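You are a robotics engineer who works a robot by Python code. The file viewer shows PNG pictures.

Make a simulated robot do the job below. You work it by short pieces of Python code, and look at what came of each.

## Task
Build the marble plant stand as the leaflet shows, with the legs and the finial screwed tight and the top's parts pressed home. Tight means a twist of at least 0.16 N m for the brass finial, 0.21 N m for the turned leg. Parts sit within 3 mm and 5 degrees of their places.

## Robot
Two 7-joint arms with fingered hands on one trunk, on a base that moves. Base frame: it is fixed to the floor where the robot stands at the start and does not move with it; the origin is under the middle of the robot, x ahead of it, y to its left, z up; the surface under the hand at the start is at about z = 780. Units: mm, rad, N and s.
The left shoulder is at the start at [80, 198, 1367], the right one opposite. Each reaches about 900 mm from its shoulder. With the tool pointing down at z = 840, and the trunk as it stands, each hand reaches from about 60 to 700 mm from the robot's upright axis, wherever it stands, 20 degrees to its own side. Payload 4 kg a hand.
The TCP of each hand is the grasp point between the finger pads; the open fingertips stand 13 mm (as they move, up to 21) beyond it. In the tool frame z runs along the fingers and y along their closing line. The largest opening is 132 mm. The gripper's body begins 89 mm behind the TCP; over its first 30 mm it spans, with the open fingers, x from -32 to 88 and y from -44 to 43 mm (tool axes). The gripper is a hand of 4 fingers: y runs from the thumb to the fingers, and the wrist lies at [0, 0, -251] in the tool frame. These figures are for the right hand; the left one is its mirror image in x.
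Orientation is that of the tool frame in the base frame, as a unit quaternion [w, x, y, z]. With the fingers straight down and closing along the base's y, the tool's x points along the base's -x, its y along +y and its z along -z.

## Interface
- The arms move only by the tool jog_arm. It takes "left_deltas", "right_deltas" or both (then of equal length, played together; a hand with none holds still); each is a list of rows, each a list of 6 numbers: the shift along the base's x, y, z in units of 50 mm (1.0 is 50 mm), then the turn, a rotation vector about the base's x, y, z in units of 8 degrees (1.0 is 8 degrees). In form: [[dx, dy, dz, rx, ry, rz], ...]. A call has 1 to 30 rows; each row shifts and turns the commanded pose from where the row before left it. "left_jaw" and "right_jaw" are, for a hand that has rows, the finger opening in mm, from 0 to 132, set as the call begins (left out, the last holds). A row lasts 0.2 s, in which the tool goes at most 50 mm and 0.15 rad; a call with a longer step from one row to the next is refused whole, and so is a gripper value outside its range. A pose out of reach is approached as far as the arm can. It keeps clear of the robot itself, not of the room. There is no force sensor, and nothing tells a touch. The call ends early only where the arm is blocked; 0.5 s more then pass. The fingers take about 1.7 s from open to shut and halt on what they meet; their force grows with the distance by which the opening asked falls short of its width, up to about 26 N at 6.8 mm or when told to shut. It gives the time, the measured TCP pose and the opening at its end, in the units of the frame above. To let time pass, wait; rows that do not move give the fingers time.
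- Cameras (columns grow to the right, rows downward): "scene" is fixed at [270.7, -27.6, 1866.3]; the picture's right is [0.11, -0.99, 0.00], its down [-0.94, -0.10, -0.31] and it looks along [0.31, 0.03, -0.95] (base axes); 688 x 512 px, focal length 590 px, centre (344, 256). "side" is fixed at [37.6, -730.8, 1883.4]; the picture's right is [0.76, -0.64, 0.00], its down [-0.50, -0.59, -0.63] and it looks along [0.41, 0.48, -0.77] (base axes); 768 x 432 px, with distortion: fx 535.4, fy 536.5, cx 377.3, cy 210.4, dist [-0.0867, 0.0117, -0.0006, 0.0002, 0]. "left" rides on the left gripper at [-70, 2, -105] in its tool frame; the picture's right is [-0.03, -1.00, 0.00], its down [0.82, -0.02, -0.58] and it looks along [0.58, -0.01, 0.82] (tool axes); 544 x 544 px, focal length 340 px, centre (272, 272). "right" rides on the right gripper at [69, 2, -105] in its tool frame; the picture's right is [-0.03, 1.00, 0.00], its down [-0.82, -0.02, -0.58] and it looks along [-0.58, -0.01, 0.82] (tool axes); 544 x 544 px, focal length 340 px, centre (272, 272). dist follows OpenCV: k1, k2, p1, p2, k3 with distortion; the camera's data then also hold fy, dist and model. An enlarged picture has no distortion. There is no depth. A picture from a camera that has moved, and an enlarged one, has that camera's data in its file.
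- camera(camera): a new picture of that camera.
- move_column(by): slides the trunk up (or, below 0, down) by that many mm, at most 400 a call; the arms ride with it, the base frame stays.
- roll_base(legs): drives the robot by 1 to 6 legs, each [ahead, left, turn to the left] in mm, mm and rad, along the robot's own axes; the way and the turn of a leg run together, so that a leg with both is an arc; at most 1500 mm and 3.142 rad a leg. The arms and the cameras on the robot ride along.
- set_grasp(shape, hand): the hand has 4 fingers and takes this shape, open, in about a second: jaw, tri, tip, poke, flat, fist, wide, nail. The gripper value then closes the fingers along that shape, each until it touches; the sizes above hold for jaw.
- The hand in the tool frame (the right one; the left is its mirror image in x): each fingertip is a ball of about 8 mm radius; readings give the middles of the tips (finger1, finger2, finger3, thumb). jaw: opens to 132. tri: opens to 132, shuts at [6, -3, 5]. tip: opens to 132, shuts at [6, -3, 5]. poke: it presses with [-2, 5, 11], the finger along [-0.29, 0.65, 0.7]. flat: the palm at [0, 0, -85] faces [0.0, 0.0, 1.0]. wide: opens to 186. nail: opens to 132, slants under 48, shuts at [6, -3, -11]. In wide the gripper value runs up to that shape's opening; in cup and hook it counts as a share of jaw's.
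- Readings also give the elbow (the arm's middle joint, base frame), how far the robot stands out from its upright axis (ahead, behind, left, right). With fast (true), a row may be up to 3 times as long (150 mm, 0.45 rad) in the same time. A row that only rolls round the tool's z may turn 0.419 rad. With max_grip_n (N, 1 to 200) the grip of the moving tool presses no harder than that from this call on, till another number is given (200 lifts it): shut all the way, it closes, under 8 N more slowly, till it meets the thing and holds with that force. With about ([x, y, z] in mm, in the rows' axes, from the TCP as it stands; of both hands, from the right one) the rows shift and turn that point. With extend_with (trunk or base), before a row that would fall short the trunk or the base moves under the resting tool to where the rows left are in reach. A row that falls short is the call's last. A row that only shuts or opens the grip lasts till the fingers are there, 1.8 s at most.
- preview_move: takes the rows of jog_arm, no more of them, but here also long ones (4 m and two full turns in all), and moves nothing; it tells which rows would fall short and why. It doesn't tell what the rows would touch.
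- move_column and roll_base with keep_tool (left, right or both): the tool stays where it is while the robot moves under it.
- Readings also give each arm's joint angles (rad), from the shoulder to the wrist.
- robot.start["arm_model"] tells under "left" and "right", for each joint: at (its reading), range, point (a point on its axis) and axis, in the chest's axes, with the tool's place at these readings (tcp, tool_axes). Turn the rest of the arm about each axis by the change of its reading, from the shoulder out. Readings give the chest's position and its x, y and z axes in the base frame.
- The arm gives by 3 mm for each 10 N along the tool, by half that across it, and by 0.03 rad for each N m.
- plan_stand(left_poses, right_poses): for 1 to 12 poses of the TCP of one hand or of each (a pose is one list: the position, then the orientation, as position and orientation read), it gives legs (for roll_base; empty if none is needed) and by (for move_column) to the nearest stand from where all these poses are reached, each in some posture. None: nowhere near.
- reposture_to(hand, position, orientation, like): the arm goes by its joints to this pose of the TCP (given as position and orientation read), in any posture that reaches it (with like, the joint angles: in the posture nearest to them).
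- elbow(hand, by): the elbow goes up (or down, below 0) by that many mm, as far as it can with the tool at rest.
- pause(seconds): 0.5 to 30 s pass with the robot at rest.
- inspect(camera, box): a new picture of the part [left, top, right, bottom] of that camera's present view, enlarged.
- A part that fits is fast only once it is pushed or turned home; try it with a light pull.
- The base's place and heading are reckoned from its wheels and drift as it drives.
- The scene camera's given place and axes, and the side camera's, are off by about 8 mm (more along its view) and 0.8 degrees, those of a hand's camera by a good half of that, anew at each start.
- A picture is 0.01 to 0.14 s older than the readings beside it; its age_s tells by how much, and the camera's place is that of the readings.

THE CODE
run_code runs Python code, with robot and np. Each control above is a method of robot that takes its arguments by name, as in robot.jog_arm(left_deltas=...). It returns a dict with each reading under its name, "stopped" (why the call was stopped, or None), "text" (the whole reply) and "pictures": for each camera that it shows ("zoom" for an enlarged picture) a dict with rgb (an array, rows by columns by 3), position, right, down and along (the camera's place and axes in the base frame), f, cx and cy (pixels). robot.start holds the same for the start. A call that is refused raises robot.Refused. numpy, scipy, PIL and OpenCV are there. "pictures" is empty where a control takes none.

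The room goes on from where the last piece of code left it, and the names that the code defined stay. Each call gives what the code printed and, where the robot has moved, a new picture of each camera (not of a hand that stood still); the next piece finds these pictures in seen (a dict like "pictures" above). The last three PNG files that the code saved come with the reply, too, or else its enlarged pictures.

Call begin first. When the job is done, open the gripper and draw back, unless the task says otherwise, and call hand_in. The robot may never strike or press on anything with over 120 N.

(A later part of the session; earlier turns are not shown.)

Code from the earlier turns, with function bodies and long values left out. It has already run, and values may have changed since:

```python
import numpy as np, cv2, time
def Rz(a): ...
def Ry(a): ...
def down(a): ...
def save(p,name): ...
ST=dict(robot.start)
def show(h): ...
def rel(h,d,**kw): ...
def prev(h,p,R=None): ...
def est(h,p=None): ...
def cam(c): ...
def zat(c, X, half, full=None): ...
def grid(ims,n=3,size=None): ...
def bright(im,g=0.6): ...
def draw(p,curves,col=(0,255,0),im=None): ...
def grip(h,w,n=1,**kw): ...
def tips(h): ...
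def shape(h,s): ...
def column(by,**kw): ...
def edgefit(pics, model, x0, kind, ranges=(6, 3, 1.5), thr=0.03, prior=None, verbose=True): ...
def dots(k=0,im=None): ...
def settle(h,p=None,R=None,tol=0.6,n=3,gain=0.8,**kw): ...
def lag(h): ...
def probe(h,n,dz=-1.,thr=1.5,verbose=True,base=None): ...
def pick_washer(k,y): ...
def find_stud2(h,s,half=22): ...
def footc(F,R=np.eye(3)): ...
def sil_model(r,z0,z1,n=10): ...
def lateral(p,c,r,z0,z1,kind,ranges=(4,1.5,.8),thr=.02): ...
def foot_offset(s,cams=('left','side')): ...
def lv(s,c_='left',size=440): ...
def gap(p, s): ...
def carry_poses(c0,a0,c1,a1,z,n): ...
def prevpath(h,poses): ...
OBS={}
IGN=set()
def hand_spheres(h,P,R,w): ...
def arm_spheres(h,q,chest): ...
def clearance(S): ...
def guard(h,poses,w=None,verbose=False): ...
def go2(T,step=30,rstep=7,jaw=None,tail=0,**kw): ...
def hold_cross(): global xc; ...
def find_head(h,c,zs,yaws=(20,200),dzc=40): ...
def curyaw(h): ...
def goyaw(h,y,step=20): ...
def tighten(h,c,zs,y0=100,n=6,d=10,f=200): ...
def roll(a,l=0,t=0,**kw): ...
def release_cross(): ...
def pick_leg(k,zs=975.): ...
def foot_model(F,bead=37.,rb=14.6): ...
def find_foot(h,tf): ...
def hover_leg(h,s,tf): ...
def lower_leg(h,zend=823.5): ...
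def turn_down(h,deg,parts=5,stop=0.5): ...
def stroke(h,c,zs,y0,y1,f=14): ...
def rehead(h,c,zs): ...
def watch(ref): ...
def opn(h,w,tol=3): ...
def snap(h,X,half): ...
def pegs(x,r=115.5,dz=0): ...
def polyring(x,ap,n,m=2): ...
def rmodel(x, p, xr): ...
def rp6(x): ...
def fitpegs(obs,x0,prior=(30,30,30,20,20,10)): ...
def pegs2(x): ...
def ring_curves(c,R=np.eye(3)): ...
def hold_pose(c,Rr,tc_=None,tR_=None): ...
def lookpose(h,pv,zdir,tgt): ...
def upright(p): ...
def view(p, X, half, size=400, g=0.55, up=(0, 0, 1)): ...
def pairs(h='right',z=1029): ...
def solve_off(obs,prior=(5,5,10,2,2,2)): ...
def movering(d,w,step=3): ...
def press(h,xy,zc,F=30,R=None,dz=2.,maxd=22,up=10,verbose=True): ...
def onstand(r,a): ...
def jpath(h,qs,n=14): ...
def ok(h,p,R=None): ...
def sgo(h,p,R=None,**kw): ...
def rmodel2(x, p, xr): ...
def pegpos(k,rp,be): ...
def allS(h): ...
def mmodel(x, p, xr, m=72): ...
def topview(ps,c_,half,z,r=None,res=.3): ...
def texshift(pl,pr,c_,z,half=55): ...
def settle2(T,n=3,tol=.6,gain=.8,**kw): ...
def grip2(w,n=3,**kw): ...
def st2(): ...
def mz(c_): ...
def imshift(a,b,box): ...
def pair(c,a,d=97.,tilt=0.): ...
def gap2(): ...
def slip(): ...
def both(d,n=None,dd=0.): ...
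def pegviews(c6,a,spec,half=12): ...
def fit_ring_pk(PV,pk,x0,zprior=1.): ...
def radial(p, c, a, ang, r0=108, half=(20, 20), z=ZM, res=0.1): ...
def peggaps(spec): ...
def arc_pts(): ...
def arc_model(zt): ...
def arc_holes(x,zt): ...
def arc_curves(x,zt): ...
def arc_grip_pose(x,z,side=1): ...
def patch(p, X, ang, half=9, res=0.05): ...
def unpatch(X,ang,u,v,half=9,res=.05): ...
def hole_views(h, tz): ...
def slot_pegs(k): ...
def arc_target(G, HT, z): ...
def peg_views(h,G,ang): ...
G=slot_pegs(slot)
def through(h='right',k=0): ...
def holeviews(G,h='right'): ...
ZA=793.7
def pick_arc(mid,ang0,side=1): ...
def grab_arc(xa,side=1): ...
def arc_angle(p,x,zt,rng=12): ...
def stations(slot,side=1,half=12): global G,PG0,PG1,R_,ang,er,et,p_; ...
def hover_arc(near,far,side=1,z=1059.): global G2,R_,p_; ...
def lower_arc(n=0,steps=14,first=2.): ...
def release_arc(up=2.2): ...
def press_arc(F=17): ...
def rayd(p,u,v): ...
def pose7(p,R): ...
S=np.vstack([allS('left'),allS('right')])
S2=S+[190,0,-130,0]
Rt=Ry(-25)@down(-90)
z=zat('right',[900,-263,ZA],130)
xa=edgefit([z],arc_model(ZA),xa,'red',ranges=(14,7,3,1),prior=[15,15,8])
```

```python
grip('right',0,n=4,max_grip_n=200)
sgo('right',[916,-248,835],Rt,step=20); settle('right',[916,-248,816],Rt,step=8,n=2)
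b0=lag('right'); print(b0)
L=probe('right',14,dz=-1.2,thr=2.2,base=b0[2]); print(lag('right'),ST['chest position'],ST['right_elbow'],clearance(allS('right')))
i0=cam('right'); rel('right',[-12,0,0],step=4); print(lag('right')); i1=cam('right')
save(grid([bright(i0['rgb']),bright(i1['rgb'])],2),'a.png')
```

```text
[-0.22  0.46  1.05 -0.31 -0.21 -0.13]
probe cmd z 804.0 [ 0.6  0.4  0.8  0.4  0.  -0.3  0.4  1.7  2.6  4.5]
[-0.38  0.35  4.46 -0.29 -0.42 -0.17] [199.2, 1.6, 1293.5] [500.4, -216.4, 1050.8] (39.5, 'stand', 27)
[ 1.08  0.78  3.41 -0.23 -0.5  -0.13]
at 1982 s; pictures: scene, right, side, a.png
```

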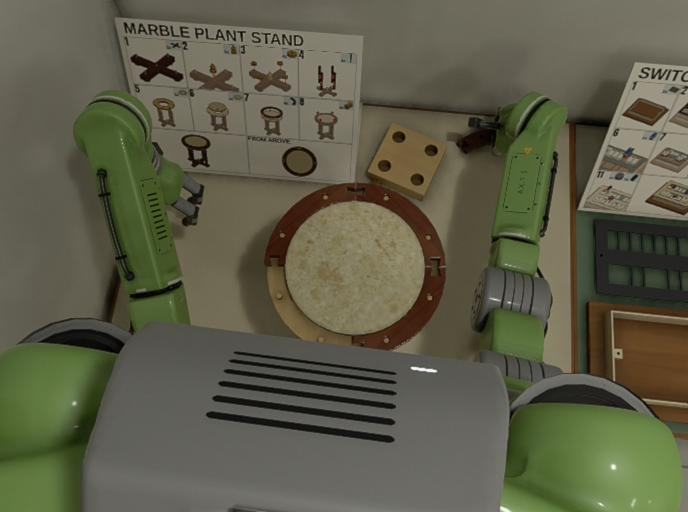

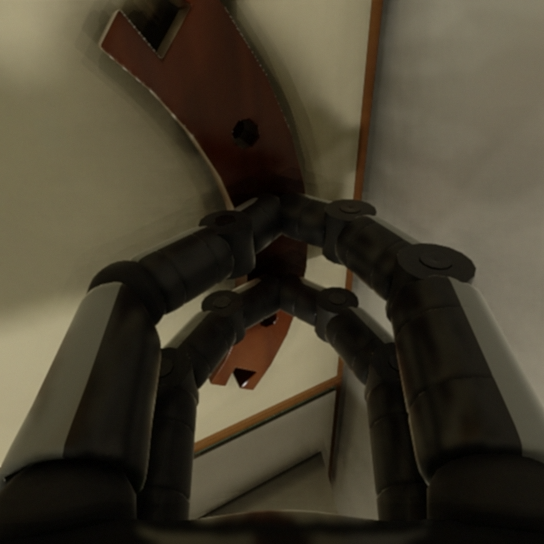

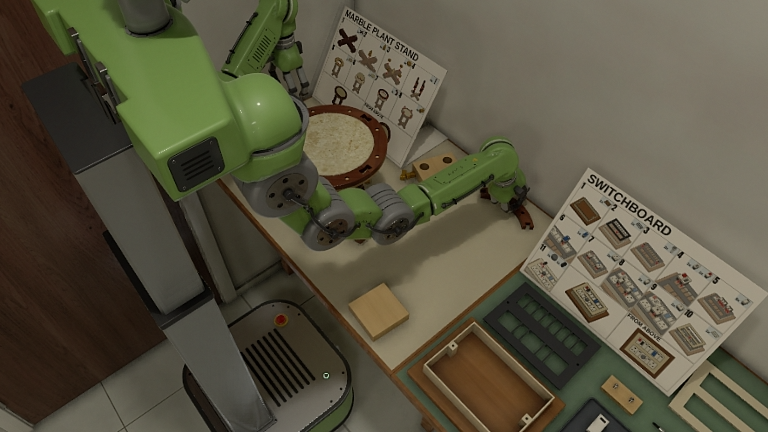

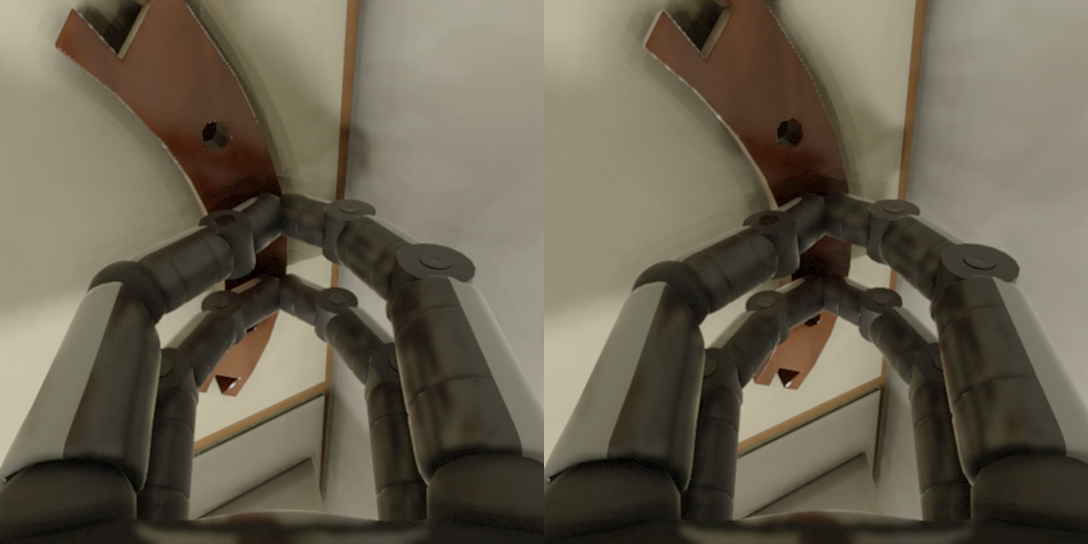

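```python
rel('right',[0,0,25],step=8); sgo('right',[780,-255,900],Rt); sgo('right',[740,-255,910],down(-90)); goyaw('right',90)
shape('right','poke') if shape.__code__.co_varnames[0]=='h' else shape('poke','right')
print(ST['right_shape'],ST['right_width'],tips('right'))
save(grid([bright(zat('side',[740,-255,940],130)['rgb']),bright(zat('scene',[740,-255,940],130)['rgb'])],2,size=500),'a.png')
```

```text
poke 0.0 [[ 17.9   9.1 -32. ]
 [-17.9   9.9 -30.4]
 [-18.2  -8.5 -29.4]
 [  1.5   2.2   5.4]]
at 1990 s; pictures: scene, right, side, a.png
```

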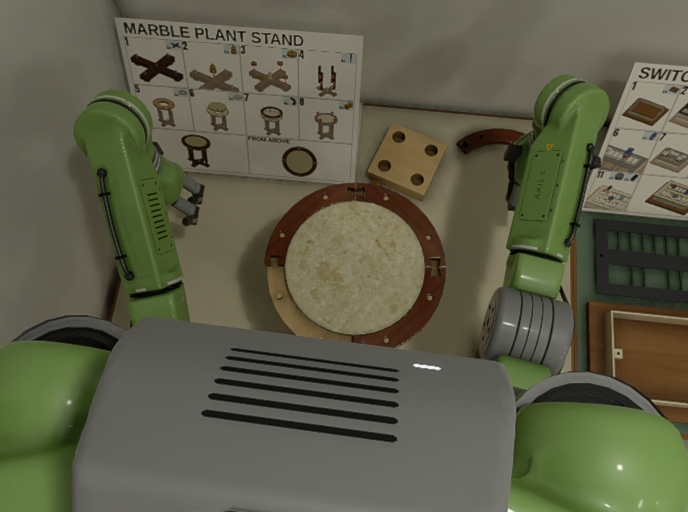

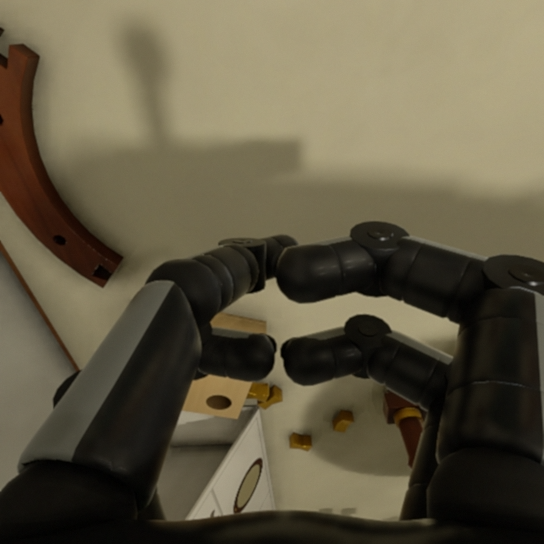

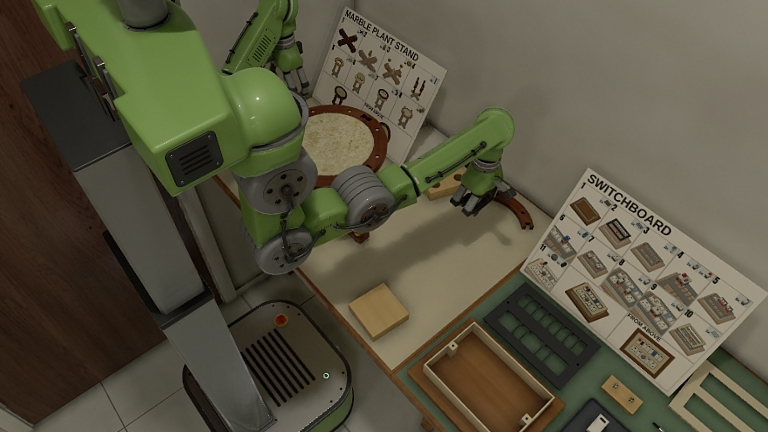

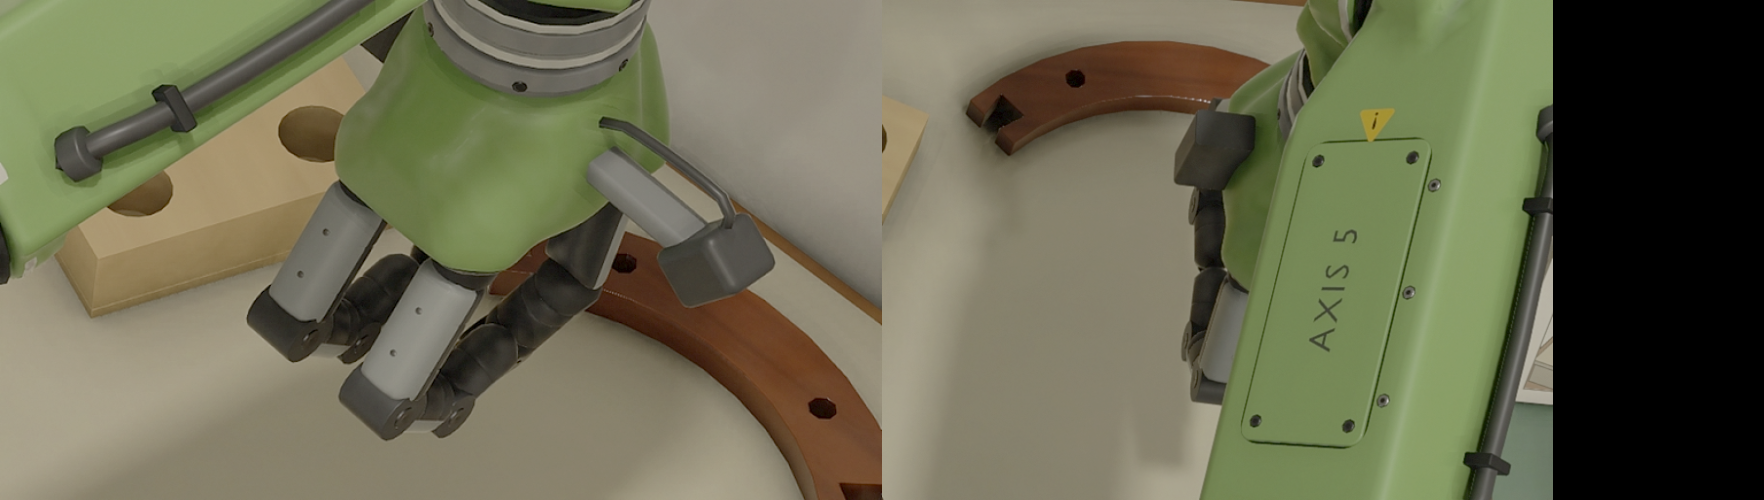

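```python
shape('right','jaw') if shape.__code__.co_varnames[0]=='h' else shape('jaw','right')
grip('right',0,n=6,max_grip_n=200); goyaw('right',-90)
Rt=Ry(-22)@down(-90)
sgo('right',[800,-250,890],Rt); sgo('right',[915,-248,835],Rt,step=20); settle('right',n=1)
z=zat('right',[913,-248,ZA],130); xa=edgefit([z],arc_model(ZA),xa,'red',ranges=(7,3,1),prior=[8,8,4]); xa=arc_angle(z,xa,ZA); xa=edgefit([z],arc_model(ZA),xa,'red',ranges=(2,1),prior=[5,5,2]); print(xa, xa[:2]+(Rz(xa[2])@[113,0,0])[:2])
f_=cam('right'); save(grid([draw(z,arc_curves(xa,ZA),im=dots()),draw(f_,[np.array([[x,y,780.] for y in np.linspace(-400,-150,20)]) for x in (950,960,970)])],2),'a.png')
print(prev('right',[936,-248,803],Rt)[:200],tips('right'))
```

```text
fit [ 799.   -251.28    3.09] n [33] of 54 med 0.09 inl 0.97
fit [ 799.   -251.29    3.09] n [33] of 54 med 0.09 inl 0.97
[ 799.   -251.29    3.09] [ 911.83 -245.19]
/1 every row is in reach [[ 17.8   4.8   5.1]
 [-17.8   3.5   4.4]
 [-17.4  -5.8   4.6]
 [ 18.6  -4.6   4.9]]
at 2003 s; pictures: scene, right, side, a.png
```

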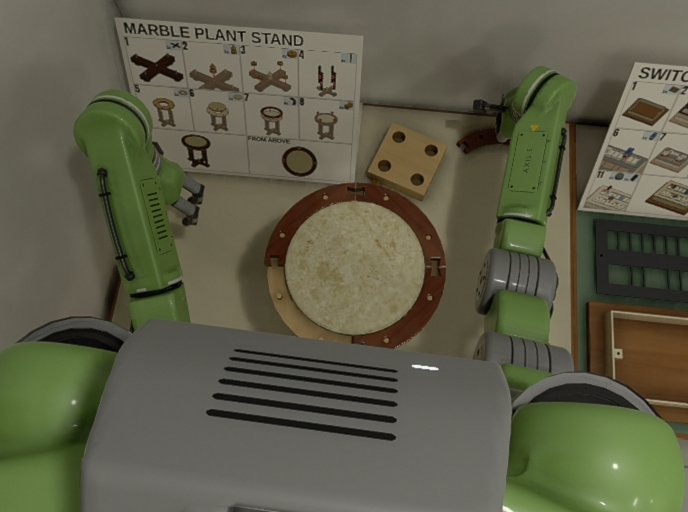

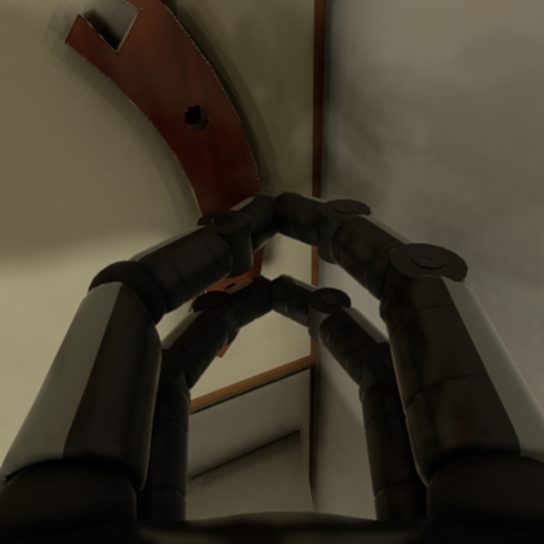

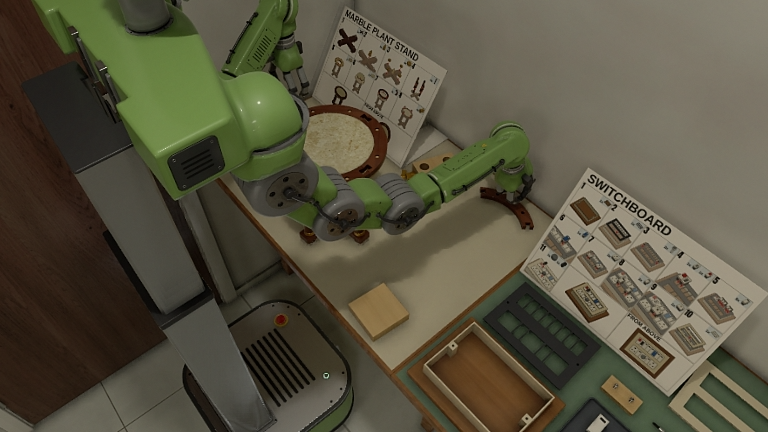

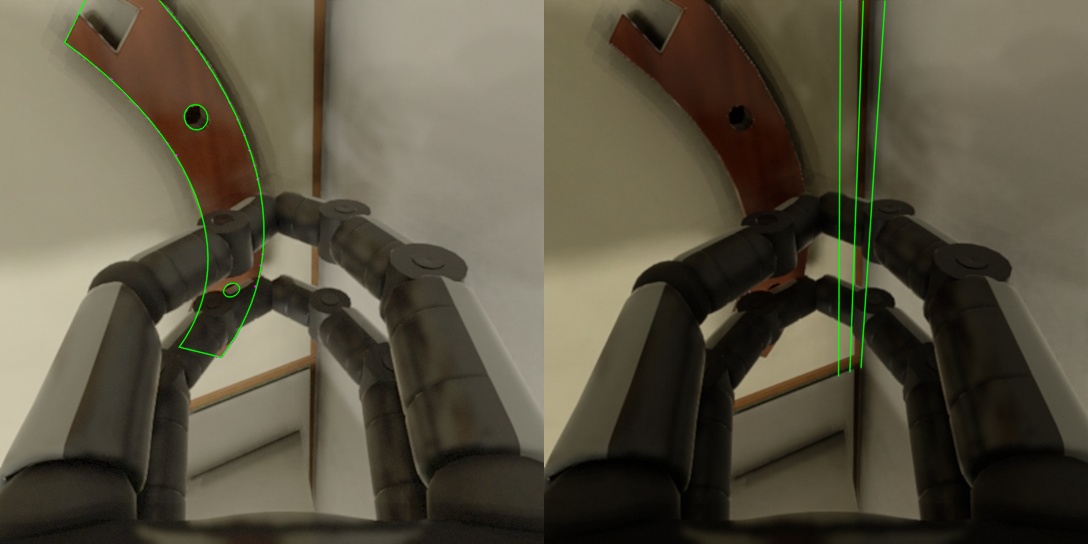

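```python
def ontool(p,u,v,tx):
    o=p['R'].T@(np.array(p['position'])-p['P']); d_=p['R'].T@rayd(p,u,v); return o+d_*(tx-o[0])/d_[0]
for nm,(u,v),tx in (('PIP far c',(428,262),28),('PIP far out',(467,270),28),('DIP far',(343,208),27),('DIP far out',(370,211),27),('PIP2 far out',(392,350),-8),('DIP2 out',(351,303),-9),('prox out',(543,480),22),('DIP near',(222,219),27)):
    t=ontool(f_,u,v,tx); print(nm,t,[round((Ry(-a_)@down(-90)@t)[0],1) for a_ in (22,28,32)],[round((Ry(-a_)@down(-90)@t)[2],1) for a_ in (22,28,32)])
```

```text
PIP far c [ 28.    34.16 -41.19] [np.float64(16.2), np.float64(10.8), np.float64(7.1)] [np.float64(51.0), np.float64(52.4), np.float64(53.0)]
PIP far out [ 28.    41.17 -44.61] [np.float64(21.5), np.float64(15.4), np.float64(11.3)] [np.float64(56.8), np.float64(58.7), np.float64(59.6)]
DIP far [ 27.    20.74 -10.14] [np.float64(15.4), np.float64(13.6), np.float64(12.2)] [np.float64(17.2), np.float64(18.7), np.float64(19.6)]
DIP far out [ 27.    28.18 -12.71] [np.float64(21.4), np.float64(18.9), np.float64(17.2)] [np.float64(22.3), np.float64(24.5), np.float64(25.7)]
PIP2 far out [ -8.    34.24 -34.92] [np.float64(18.7), np.float64(13.8), np.float64(10.5)] [np.float64(45.2), np.float64(46.9), np.float64(47.8)]
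DIP2 out [ -9.    26.49 -12.05] [np.float64(20.0), np.float64(17.7), np.float64(16.1)] [np.float64(21.1), np.float64(23.1), np.float64(24.3)]
prox out [ 22.    34.73 -83.58] [np.float64(0.9), np.float64(-8.6), np.float64(-14.8)] [np.float64(90.5), np.float64(90.1), np.float64(89.3)]
DIP near [ 27. -15. -15.] [np.float64(-19.5), np.float64(-20.3), np.float64(-20.7)] [np.float64(8.3), np.float64(6.2), np.float64(4.8)]
at 2003 s; pictures: none, as the robot has not moved
```

```python
settle('right',[933,-246,813],Rt,step=8,n=2)
b0=lag('right'); print(b0)
L=probe('right',9,dz=-1.2,thr=1.2,base=b0[2]); print(lag('right'),ST['chest position'],ST['right_elbow'],clearance(allS('right')))
if L[-1]-b0[2]>1.2: rel('right',[0,0,L[-1]-b0[2]-.6])
i0=cam('right'); rel('right',[-15,0,0],step=3); print(lag('right')); i1=cam('right')
save(grid([bright(i0['rgb']),bright(i1['rgb'])],2),'a.png')
```

```text
[-0.26  0.28  0.19 -0.07 -0.01 -0.27]
probe cmd z 805.8 [ 1.4 -0.  -0.8  0.5  1.5  2.9]
[ 0.06  0.9   2.91 -0.2  -0.15 -0.2 ] [198.2, 0.7, 1296.2] [532.6, -215.2, 1074.5] (42.8, 'stand', 27)
[ 0.03  0.55  1.34 -0.14 -0.1  -0.21]
at 2009 s; pictures: scene, right, side, a.png
```

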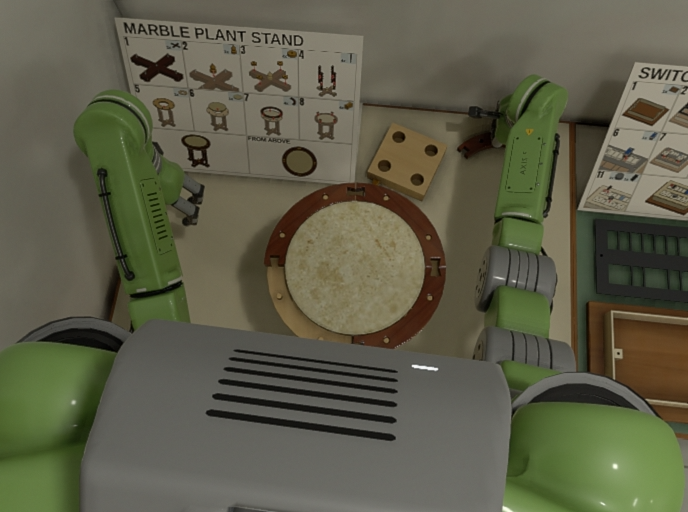

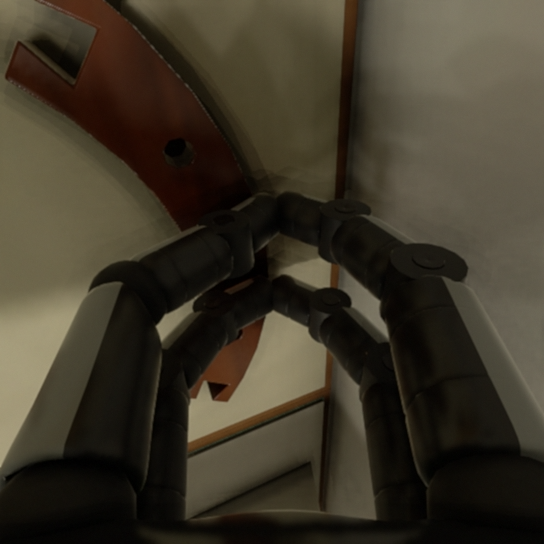

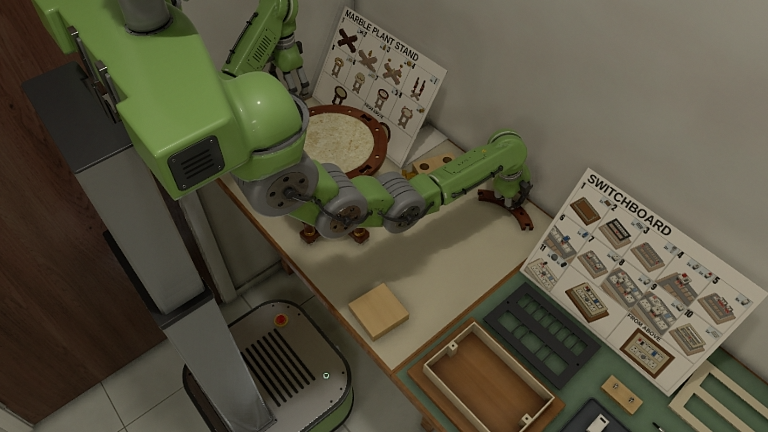

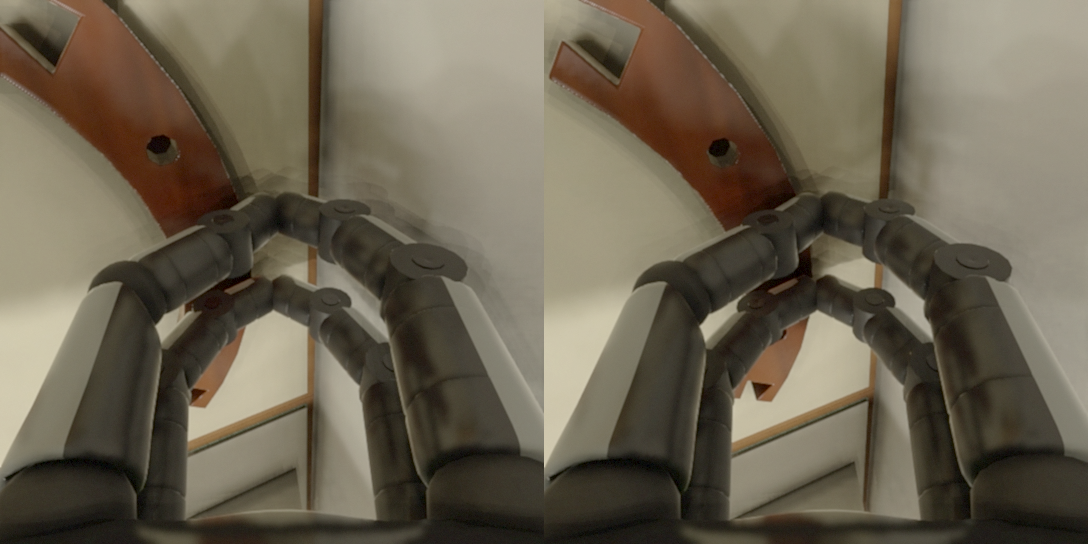

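```python
rel('right',[0,0,8],step=4)
def refit(xa,rng=(7,3,1)):
    mid=xa[:2]+(Rz(xa[2])@[113,0,0])[:2]
    z=zat('right',np.r_[mid,ZA],130); xa=edgefit([z],arc_model(ZA),xa,'red',ranges=rng,prior=[8,8,4],verbose=False) if 'verbose' in edgefit.__code__.co_varnames else edgefit([z],arc_model(ZA),xa,'red',ranges=rng,prior=[8,8,4])
    xa=arc_angle(z,xa,ZA); xa=edgefit([z],arc_model(ZA),xa,'red',ranges=(2,1),prior=[5,5,2]); print('arc',xa, xa[:2]+(Rz(xa[2])@[113,0,0])[:2])
    return xa,draw(z,arc_curves(xa,ZA),im=dots())
settle('right',[934,-256,814],Rt,step=8,n=2)
xa,i0=refit(np.r_[793,-259,7.],(10,5,2,1))
b0=lag('right'); print(b0)
L=probe('right',12,dz=-1.2,thr=1.2,base=max(0,b0[2])); print(lag('right'))
if L[-1]>1.2: rel('right',[0,0,L[-1]-.5])
i1=cam('right'); rel('right',[-20,0,0],step=3); print(lag('right'),est('right')[0]); i2=cam('right')
save(grid([i0,bright(i1['rgb']),bright(i2['rgb'])],3),'a.png')
```

```text
fit [ 796.03 -257.24    5.93] n [5] of 65 med 0.02 inl 1.00
arc [ 796.03 -257.24    5.93] [ 908.43 -245.57]
[ 0.07 -0.71  0.14 -0.04  0.    0.23]
probe cmd z 804.4 [ 0.  -0.4 -0.1  0.9  0.9  0.5  0.8  1.5]
[-0.59  0.31  1.46 -0.08  0.03  0.28]
[-1.79  0.81  1.06 -0.12  0.07  0.26] [ 912.25 -255.34  807.08]
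at 2018 s; pictures: scene, right, side, a.png
```

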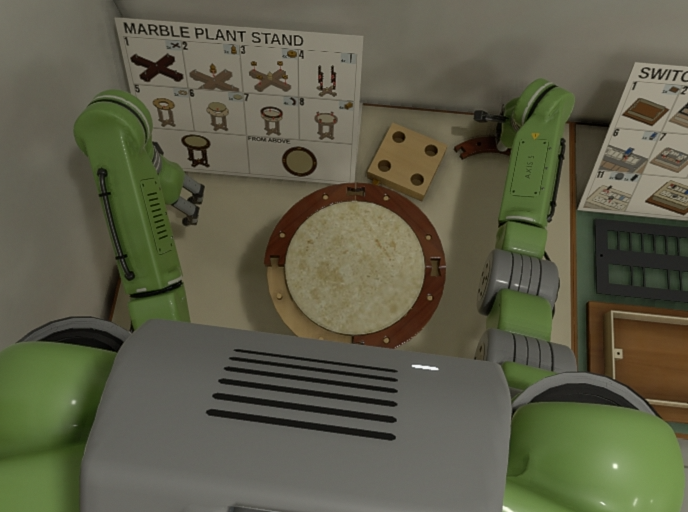

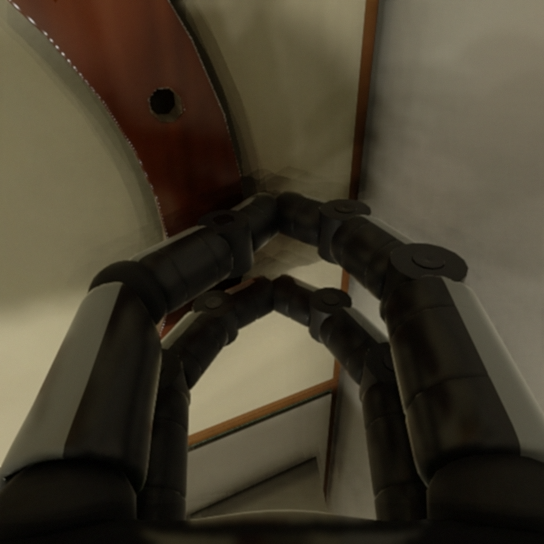

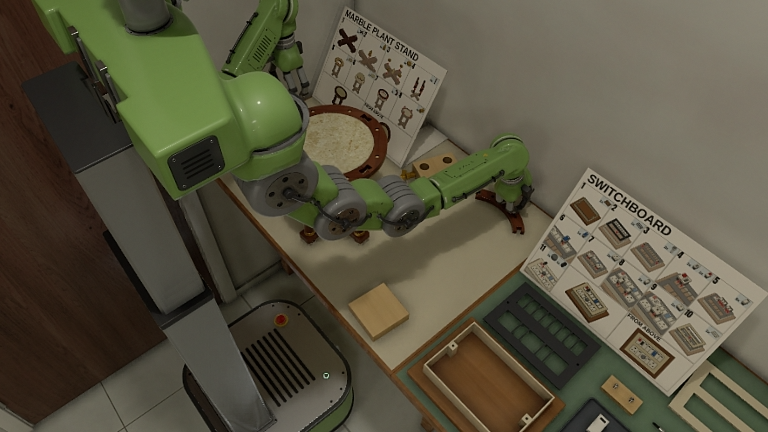

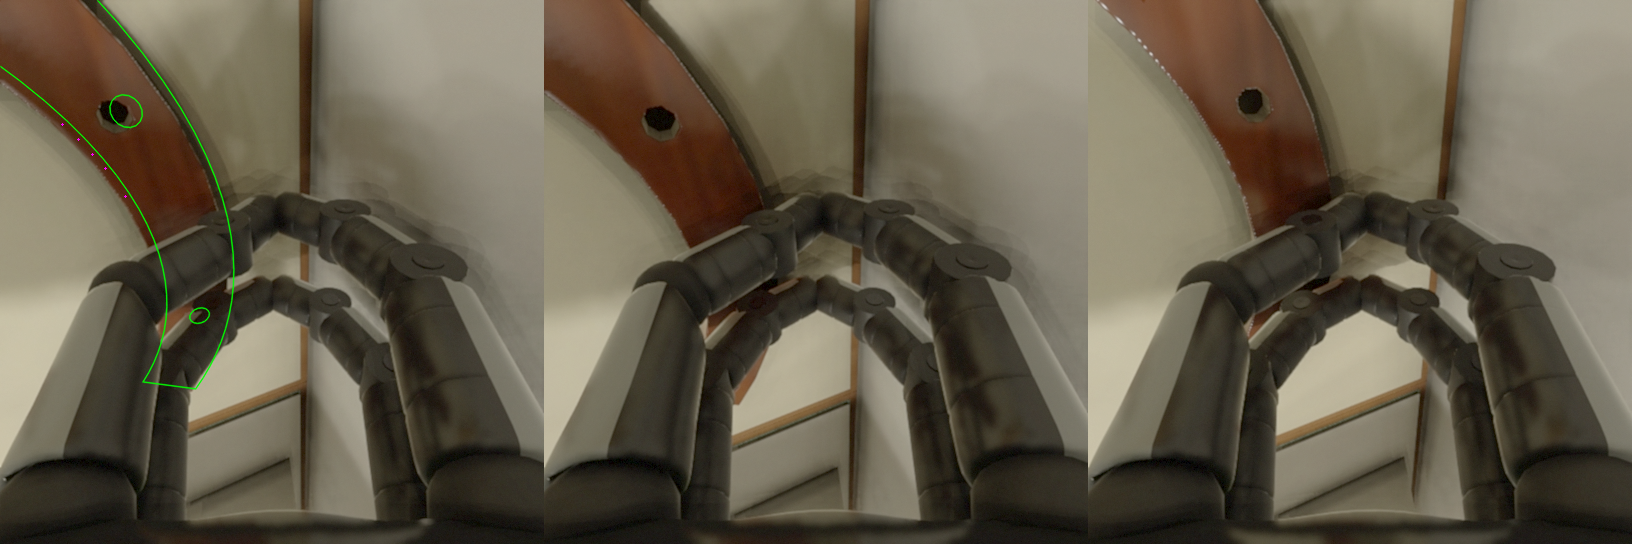

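```python
rel('right',[-45,2,0],step=4); print(lag('right'),est('right')[0]); i2=cam('right')
rel('right',[0,0,50],step=10); settle('right',n=1)
xa,i0=refit(np.r_[845-112,-255+12,-6.],(14,7,3,1))
save(grid([bright(i2['rgb']),i0],2),'a.png')
```

```text
[-1.87  0.47  1.52 -0.14 -0.03  0.3 ] [ 867.06 -253.7   807.09]
fit [ 733.11 -234.9    -2.86] n [31] of 58 med 0.11 inl 0.94
arc [ 733.11 -234.9    -2.86] [ 845.97 -240.54]
at 2023 s; pictures: scene, right, side, a.png
```

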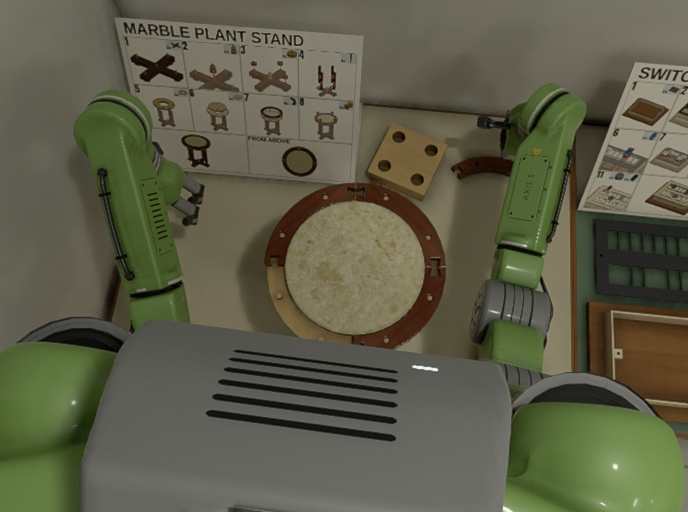

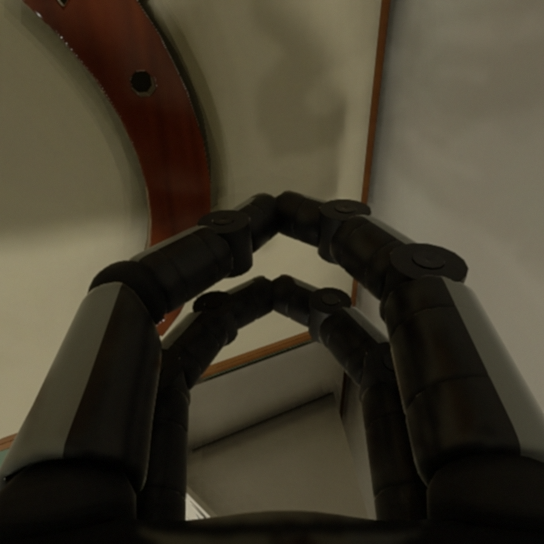

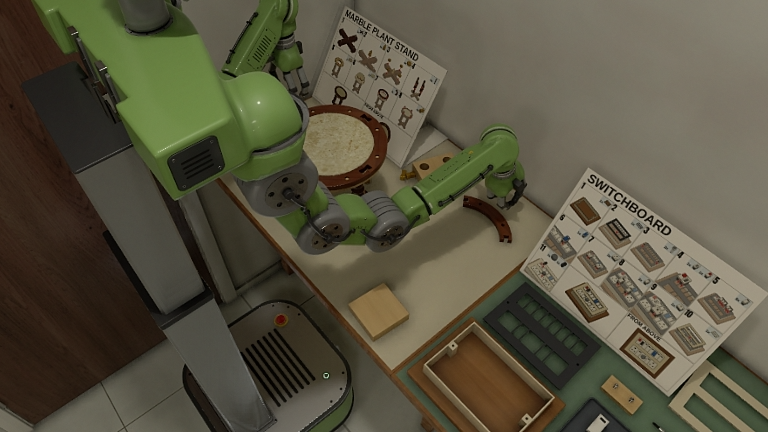

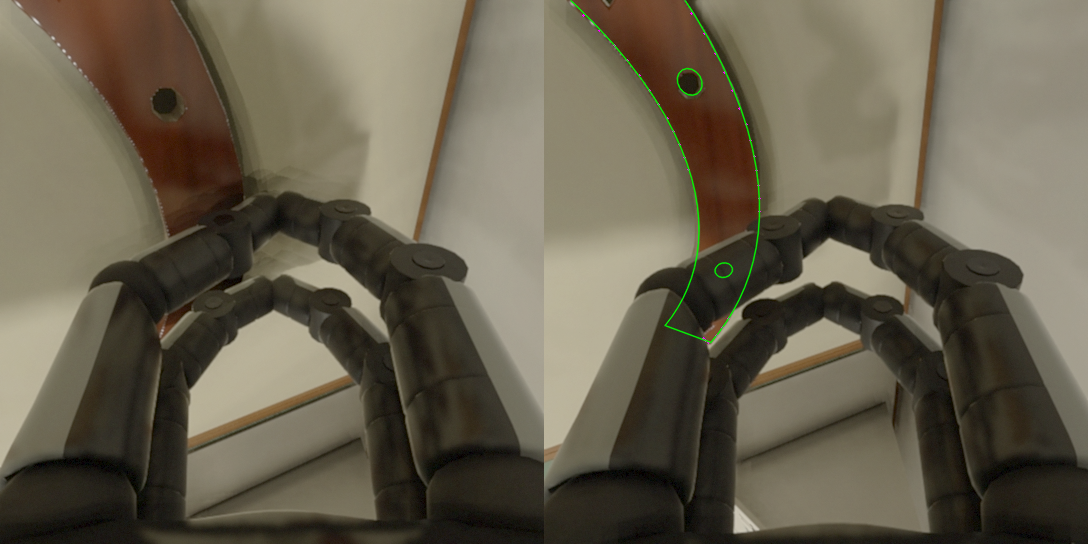

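```python
Rt=Rz(-2)@Ry(-14)@down(-90)
sgo('right',[878,-241,830],Rt,step=15); settle('right',[878,-241,812],Rt,step=8,n=1)
L=probe('right',10,dz=-1.2,thr=1.8,base=0); 
if L[-1]>1.8: rel('right',[0,0,L[-1]+.5])
rel('right',[-72,-2,0],step=5); print(lag('right'),est('right')[0])
rel('right',[6,0,0]); rel('right',[0,0,50],step=10); sgo('right',[790,-243,880],down(-90))
shape('right','nail') if shape.__code__.co_varnames[0]=='h' else shape('nail','right')
grip('right',42,n=4,max_grip_n=200); settle('right',n=1)
xa,i0=refit(np.r_[786-113,-240,-2.],(14,7,3,1))
save(i0,'a.png')
```

```text
probe cmd z 800.0 [-0.2  0.3  0.4  0.5  0.5  0.1  0.5 -0.3  0.7  1.9]
[ 1.83  1.    1.94 -0.4   0.09 -0.09] [ 807.62 -241.98  804.45]
fit [ 671.26 -225.02   -8.65] n [50] of 55 med 0.10 inl 1.00
arc [ 671.26 -225.02   -8.65] [ 782.97 -242.02]
at 2043 s; pictures: scene, right, side, a.png
```

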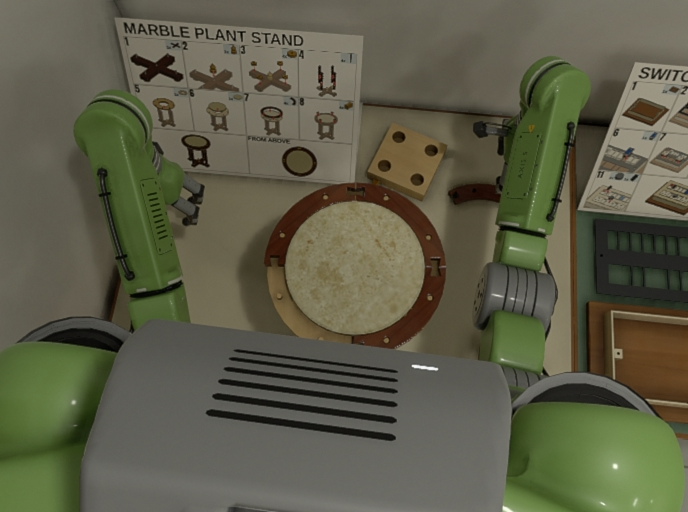

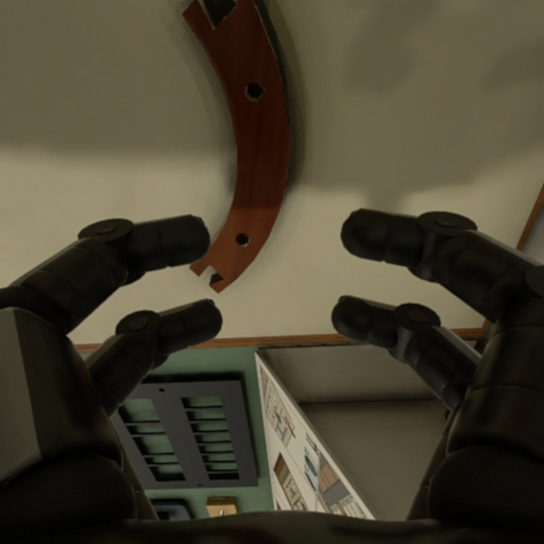

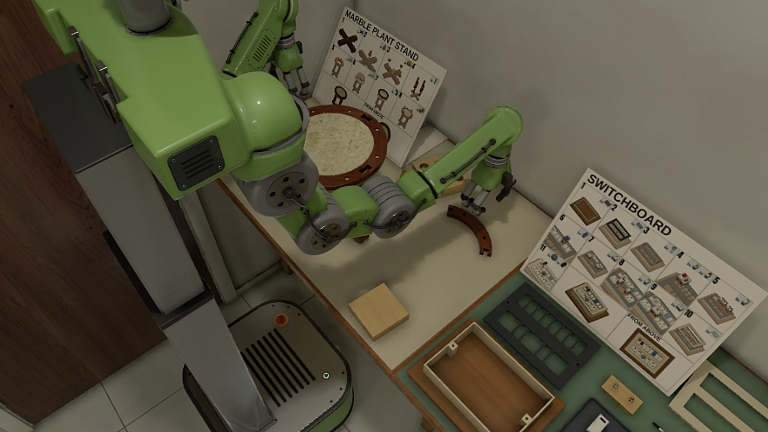

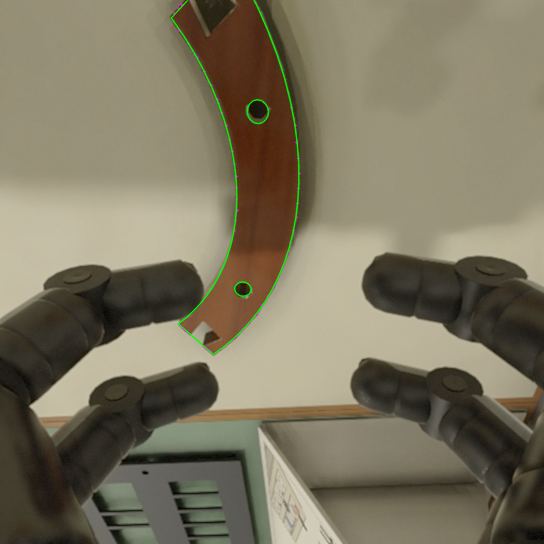

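```python
side=-1
p_,R_=arc_grip_pose(xa,835,side); sgo('right',p_,R_,step=15); settle('right',n=1)
xa,i0=refit(xa,(4,2,1))
HT,im=grab_arc(xa,side); save(im,'a.png'); print(ST['right_elbow'],clearance(allS('right')))
```

```text
fit [ 671.79 -223.64   -8.89] n [46] of 54 med 0.16 inl 0.78
arc [ 671.79 -223.64   -8.89] [ 783.43 -241.1 ]
fit [ 671.75 -223.21   -8.65] n [44] of 53 med 0.13 inl 0.96
probe cmd z 779.0 [-0.6  0.5 -0.1  0.9]
contact TCP z 779.9153570705033
[ 0.69  0.99 -0.25  0.39  0.15 -0.28]
26.6 [ 17.5  19.9 -11.7 -18.   19.6 -11.1 -18.  -20.7 -10.7  18.  -23.2 -11.2] [-0.79  0.48 -0.89  0.35  0.19 -0.29]
fit [ 669.94 -225.28   -8.13   -1.25] n [49] of 53 med 0.12 inl 0.94
[[-44.24  -6.59 -10.77]
 [ 40.82  -7.79 -10.3 ]]
[472.4, -213.1, 1034.0] (41.2, 'stand', 27)
at 2058 s; pictures: scene, right, side, a.png
```

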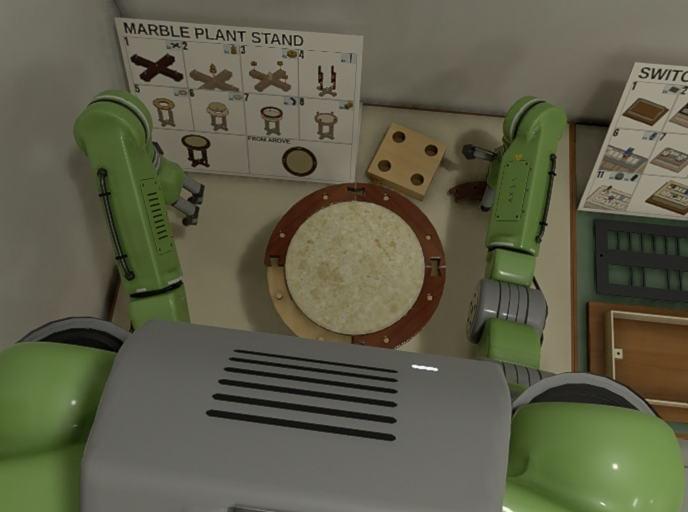

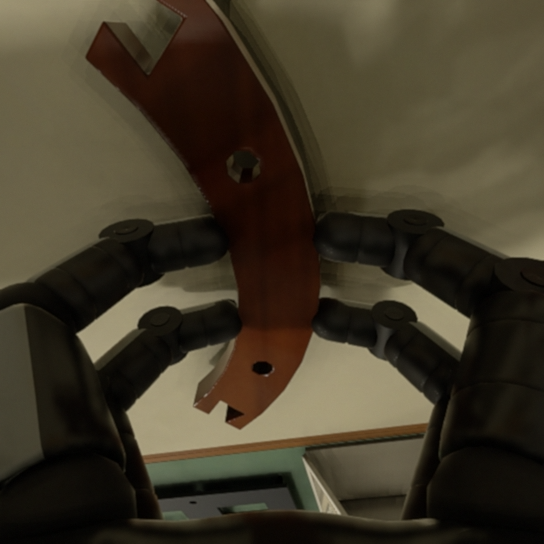

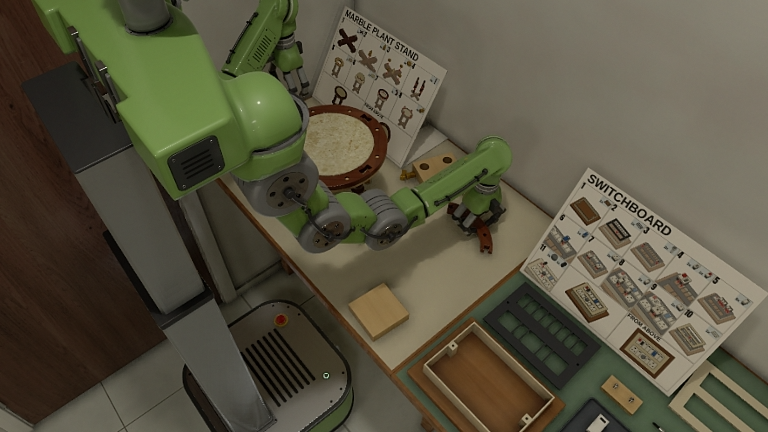

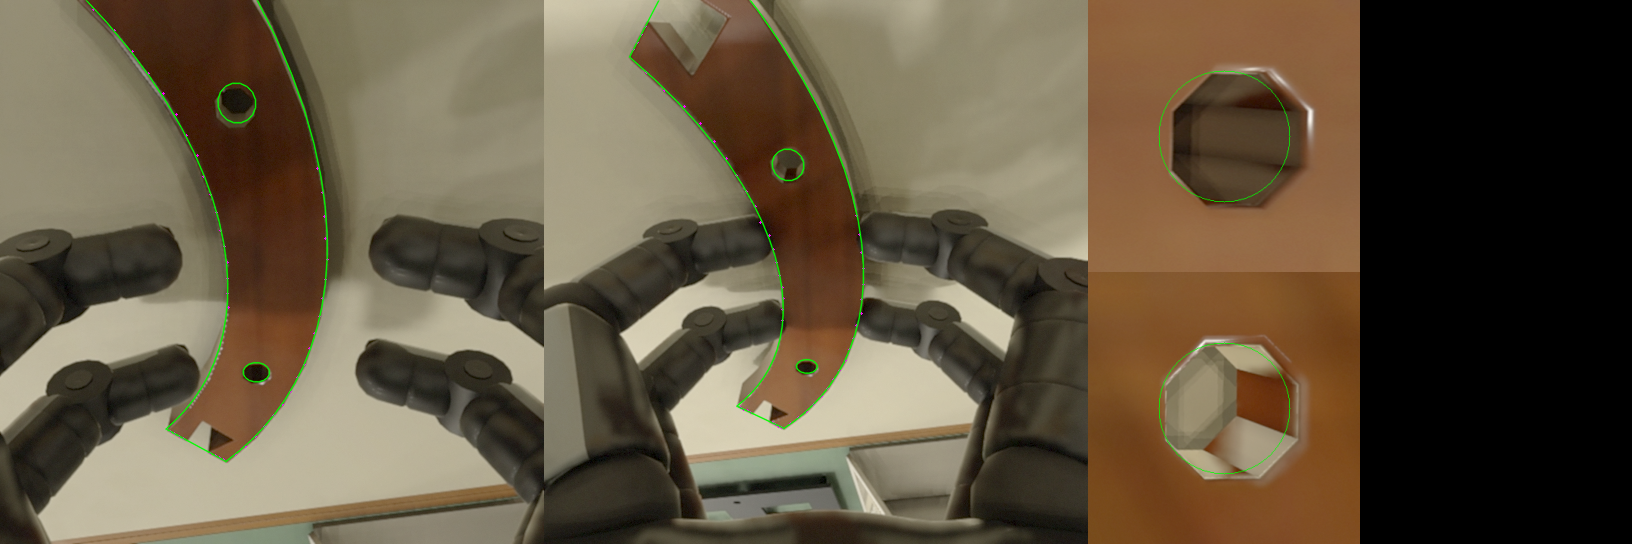

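```python
HT=HT+np.array([[-1.1,-.2,0],[-.6,-.23,0]])
sgo('right',[770,-245,860],None,step=12); sgo('right',[690,-275,945],down(-60),step=20)
column(1434-ST['chest position'][2]); roll(-200,0); print(est('right'),ST['right_width'])
```

```text
chest [198.8, -0.1, 1427.3] ['right hand out of reach, approached as far as the arm can: row 1']
base [-6.0, -5.5, 0.028] []
(array([ 486.86, -276.49, 1052.84]), array([[-0.5 ,  0.86,  0.  ],
       [ 0.86,  0.5 ,  0.01],
       [ 0.01,  0.  , -1.  ]])) 27.0
at 2065 s; pictures: scene, right, left, side
```

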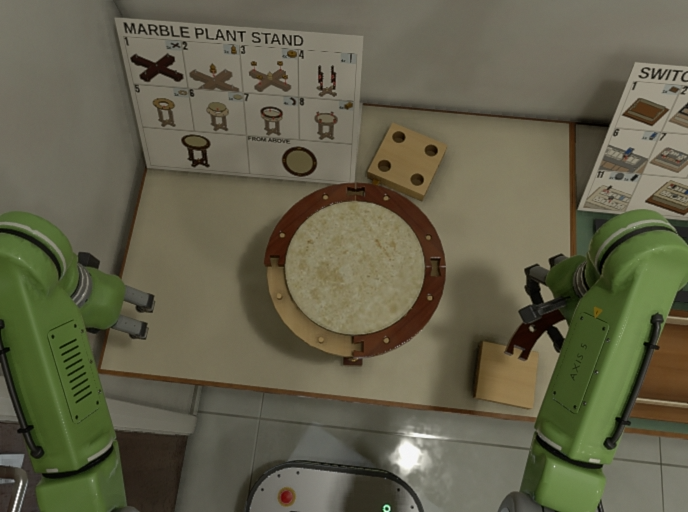

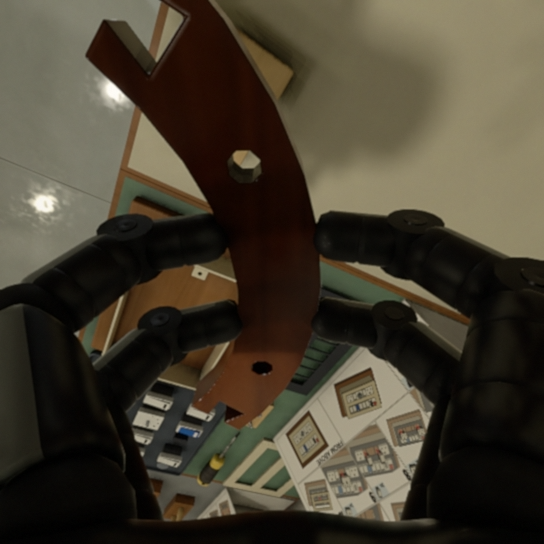

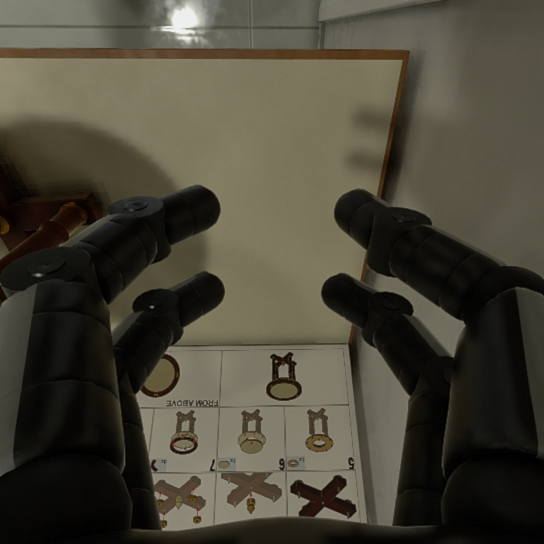

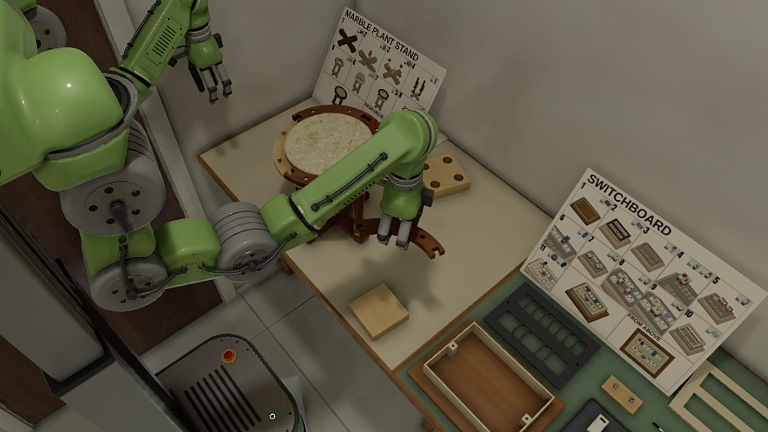

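```python
sgo('right',[470,-275,1082],down(-60),step=15); goyaw('right',20)
IGN.update(OBS)
try: sgo('right',[450,-100,1082],down(40),step=25); sgo('right',[450,55,1080],down(51),step=25)
finally: IGN.clear()
save(stations(1,side),'a.png'); print(ST['chest position'],G)
```

```text
[-2.0, -3.7, 1428.6] [array([ 461.85,  103.34, 1054.2 ]), array([ 408.64,   37.1 , 1054.2 ])]
at 2081 s; pictures: scene, right, side, a.png
```

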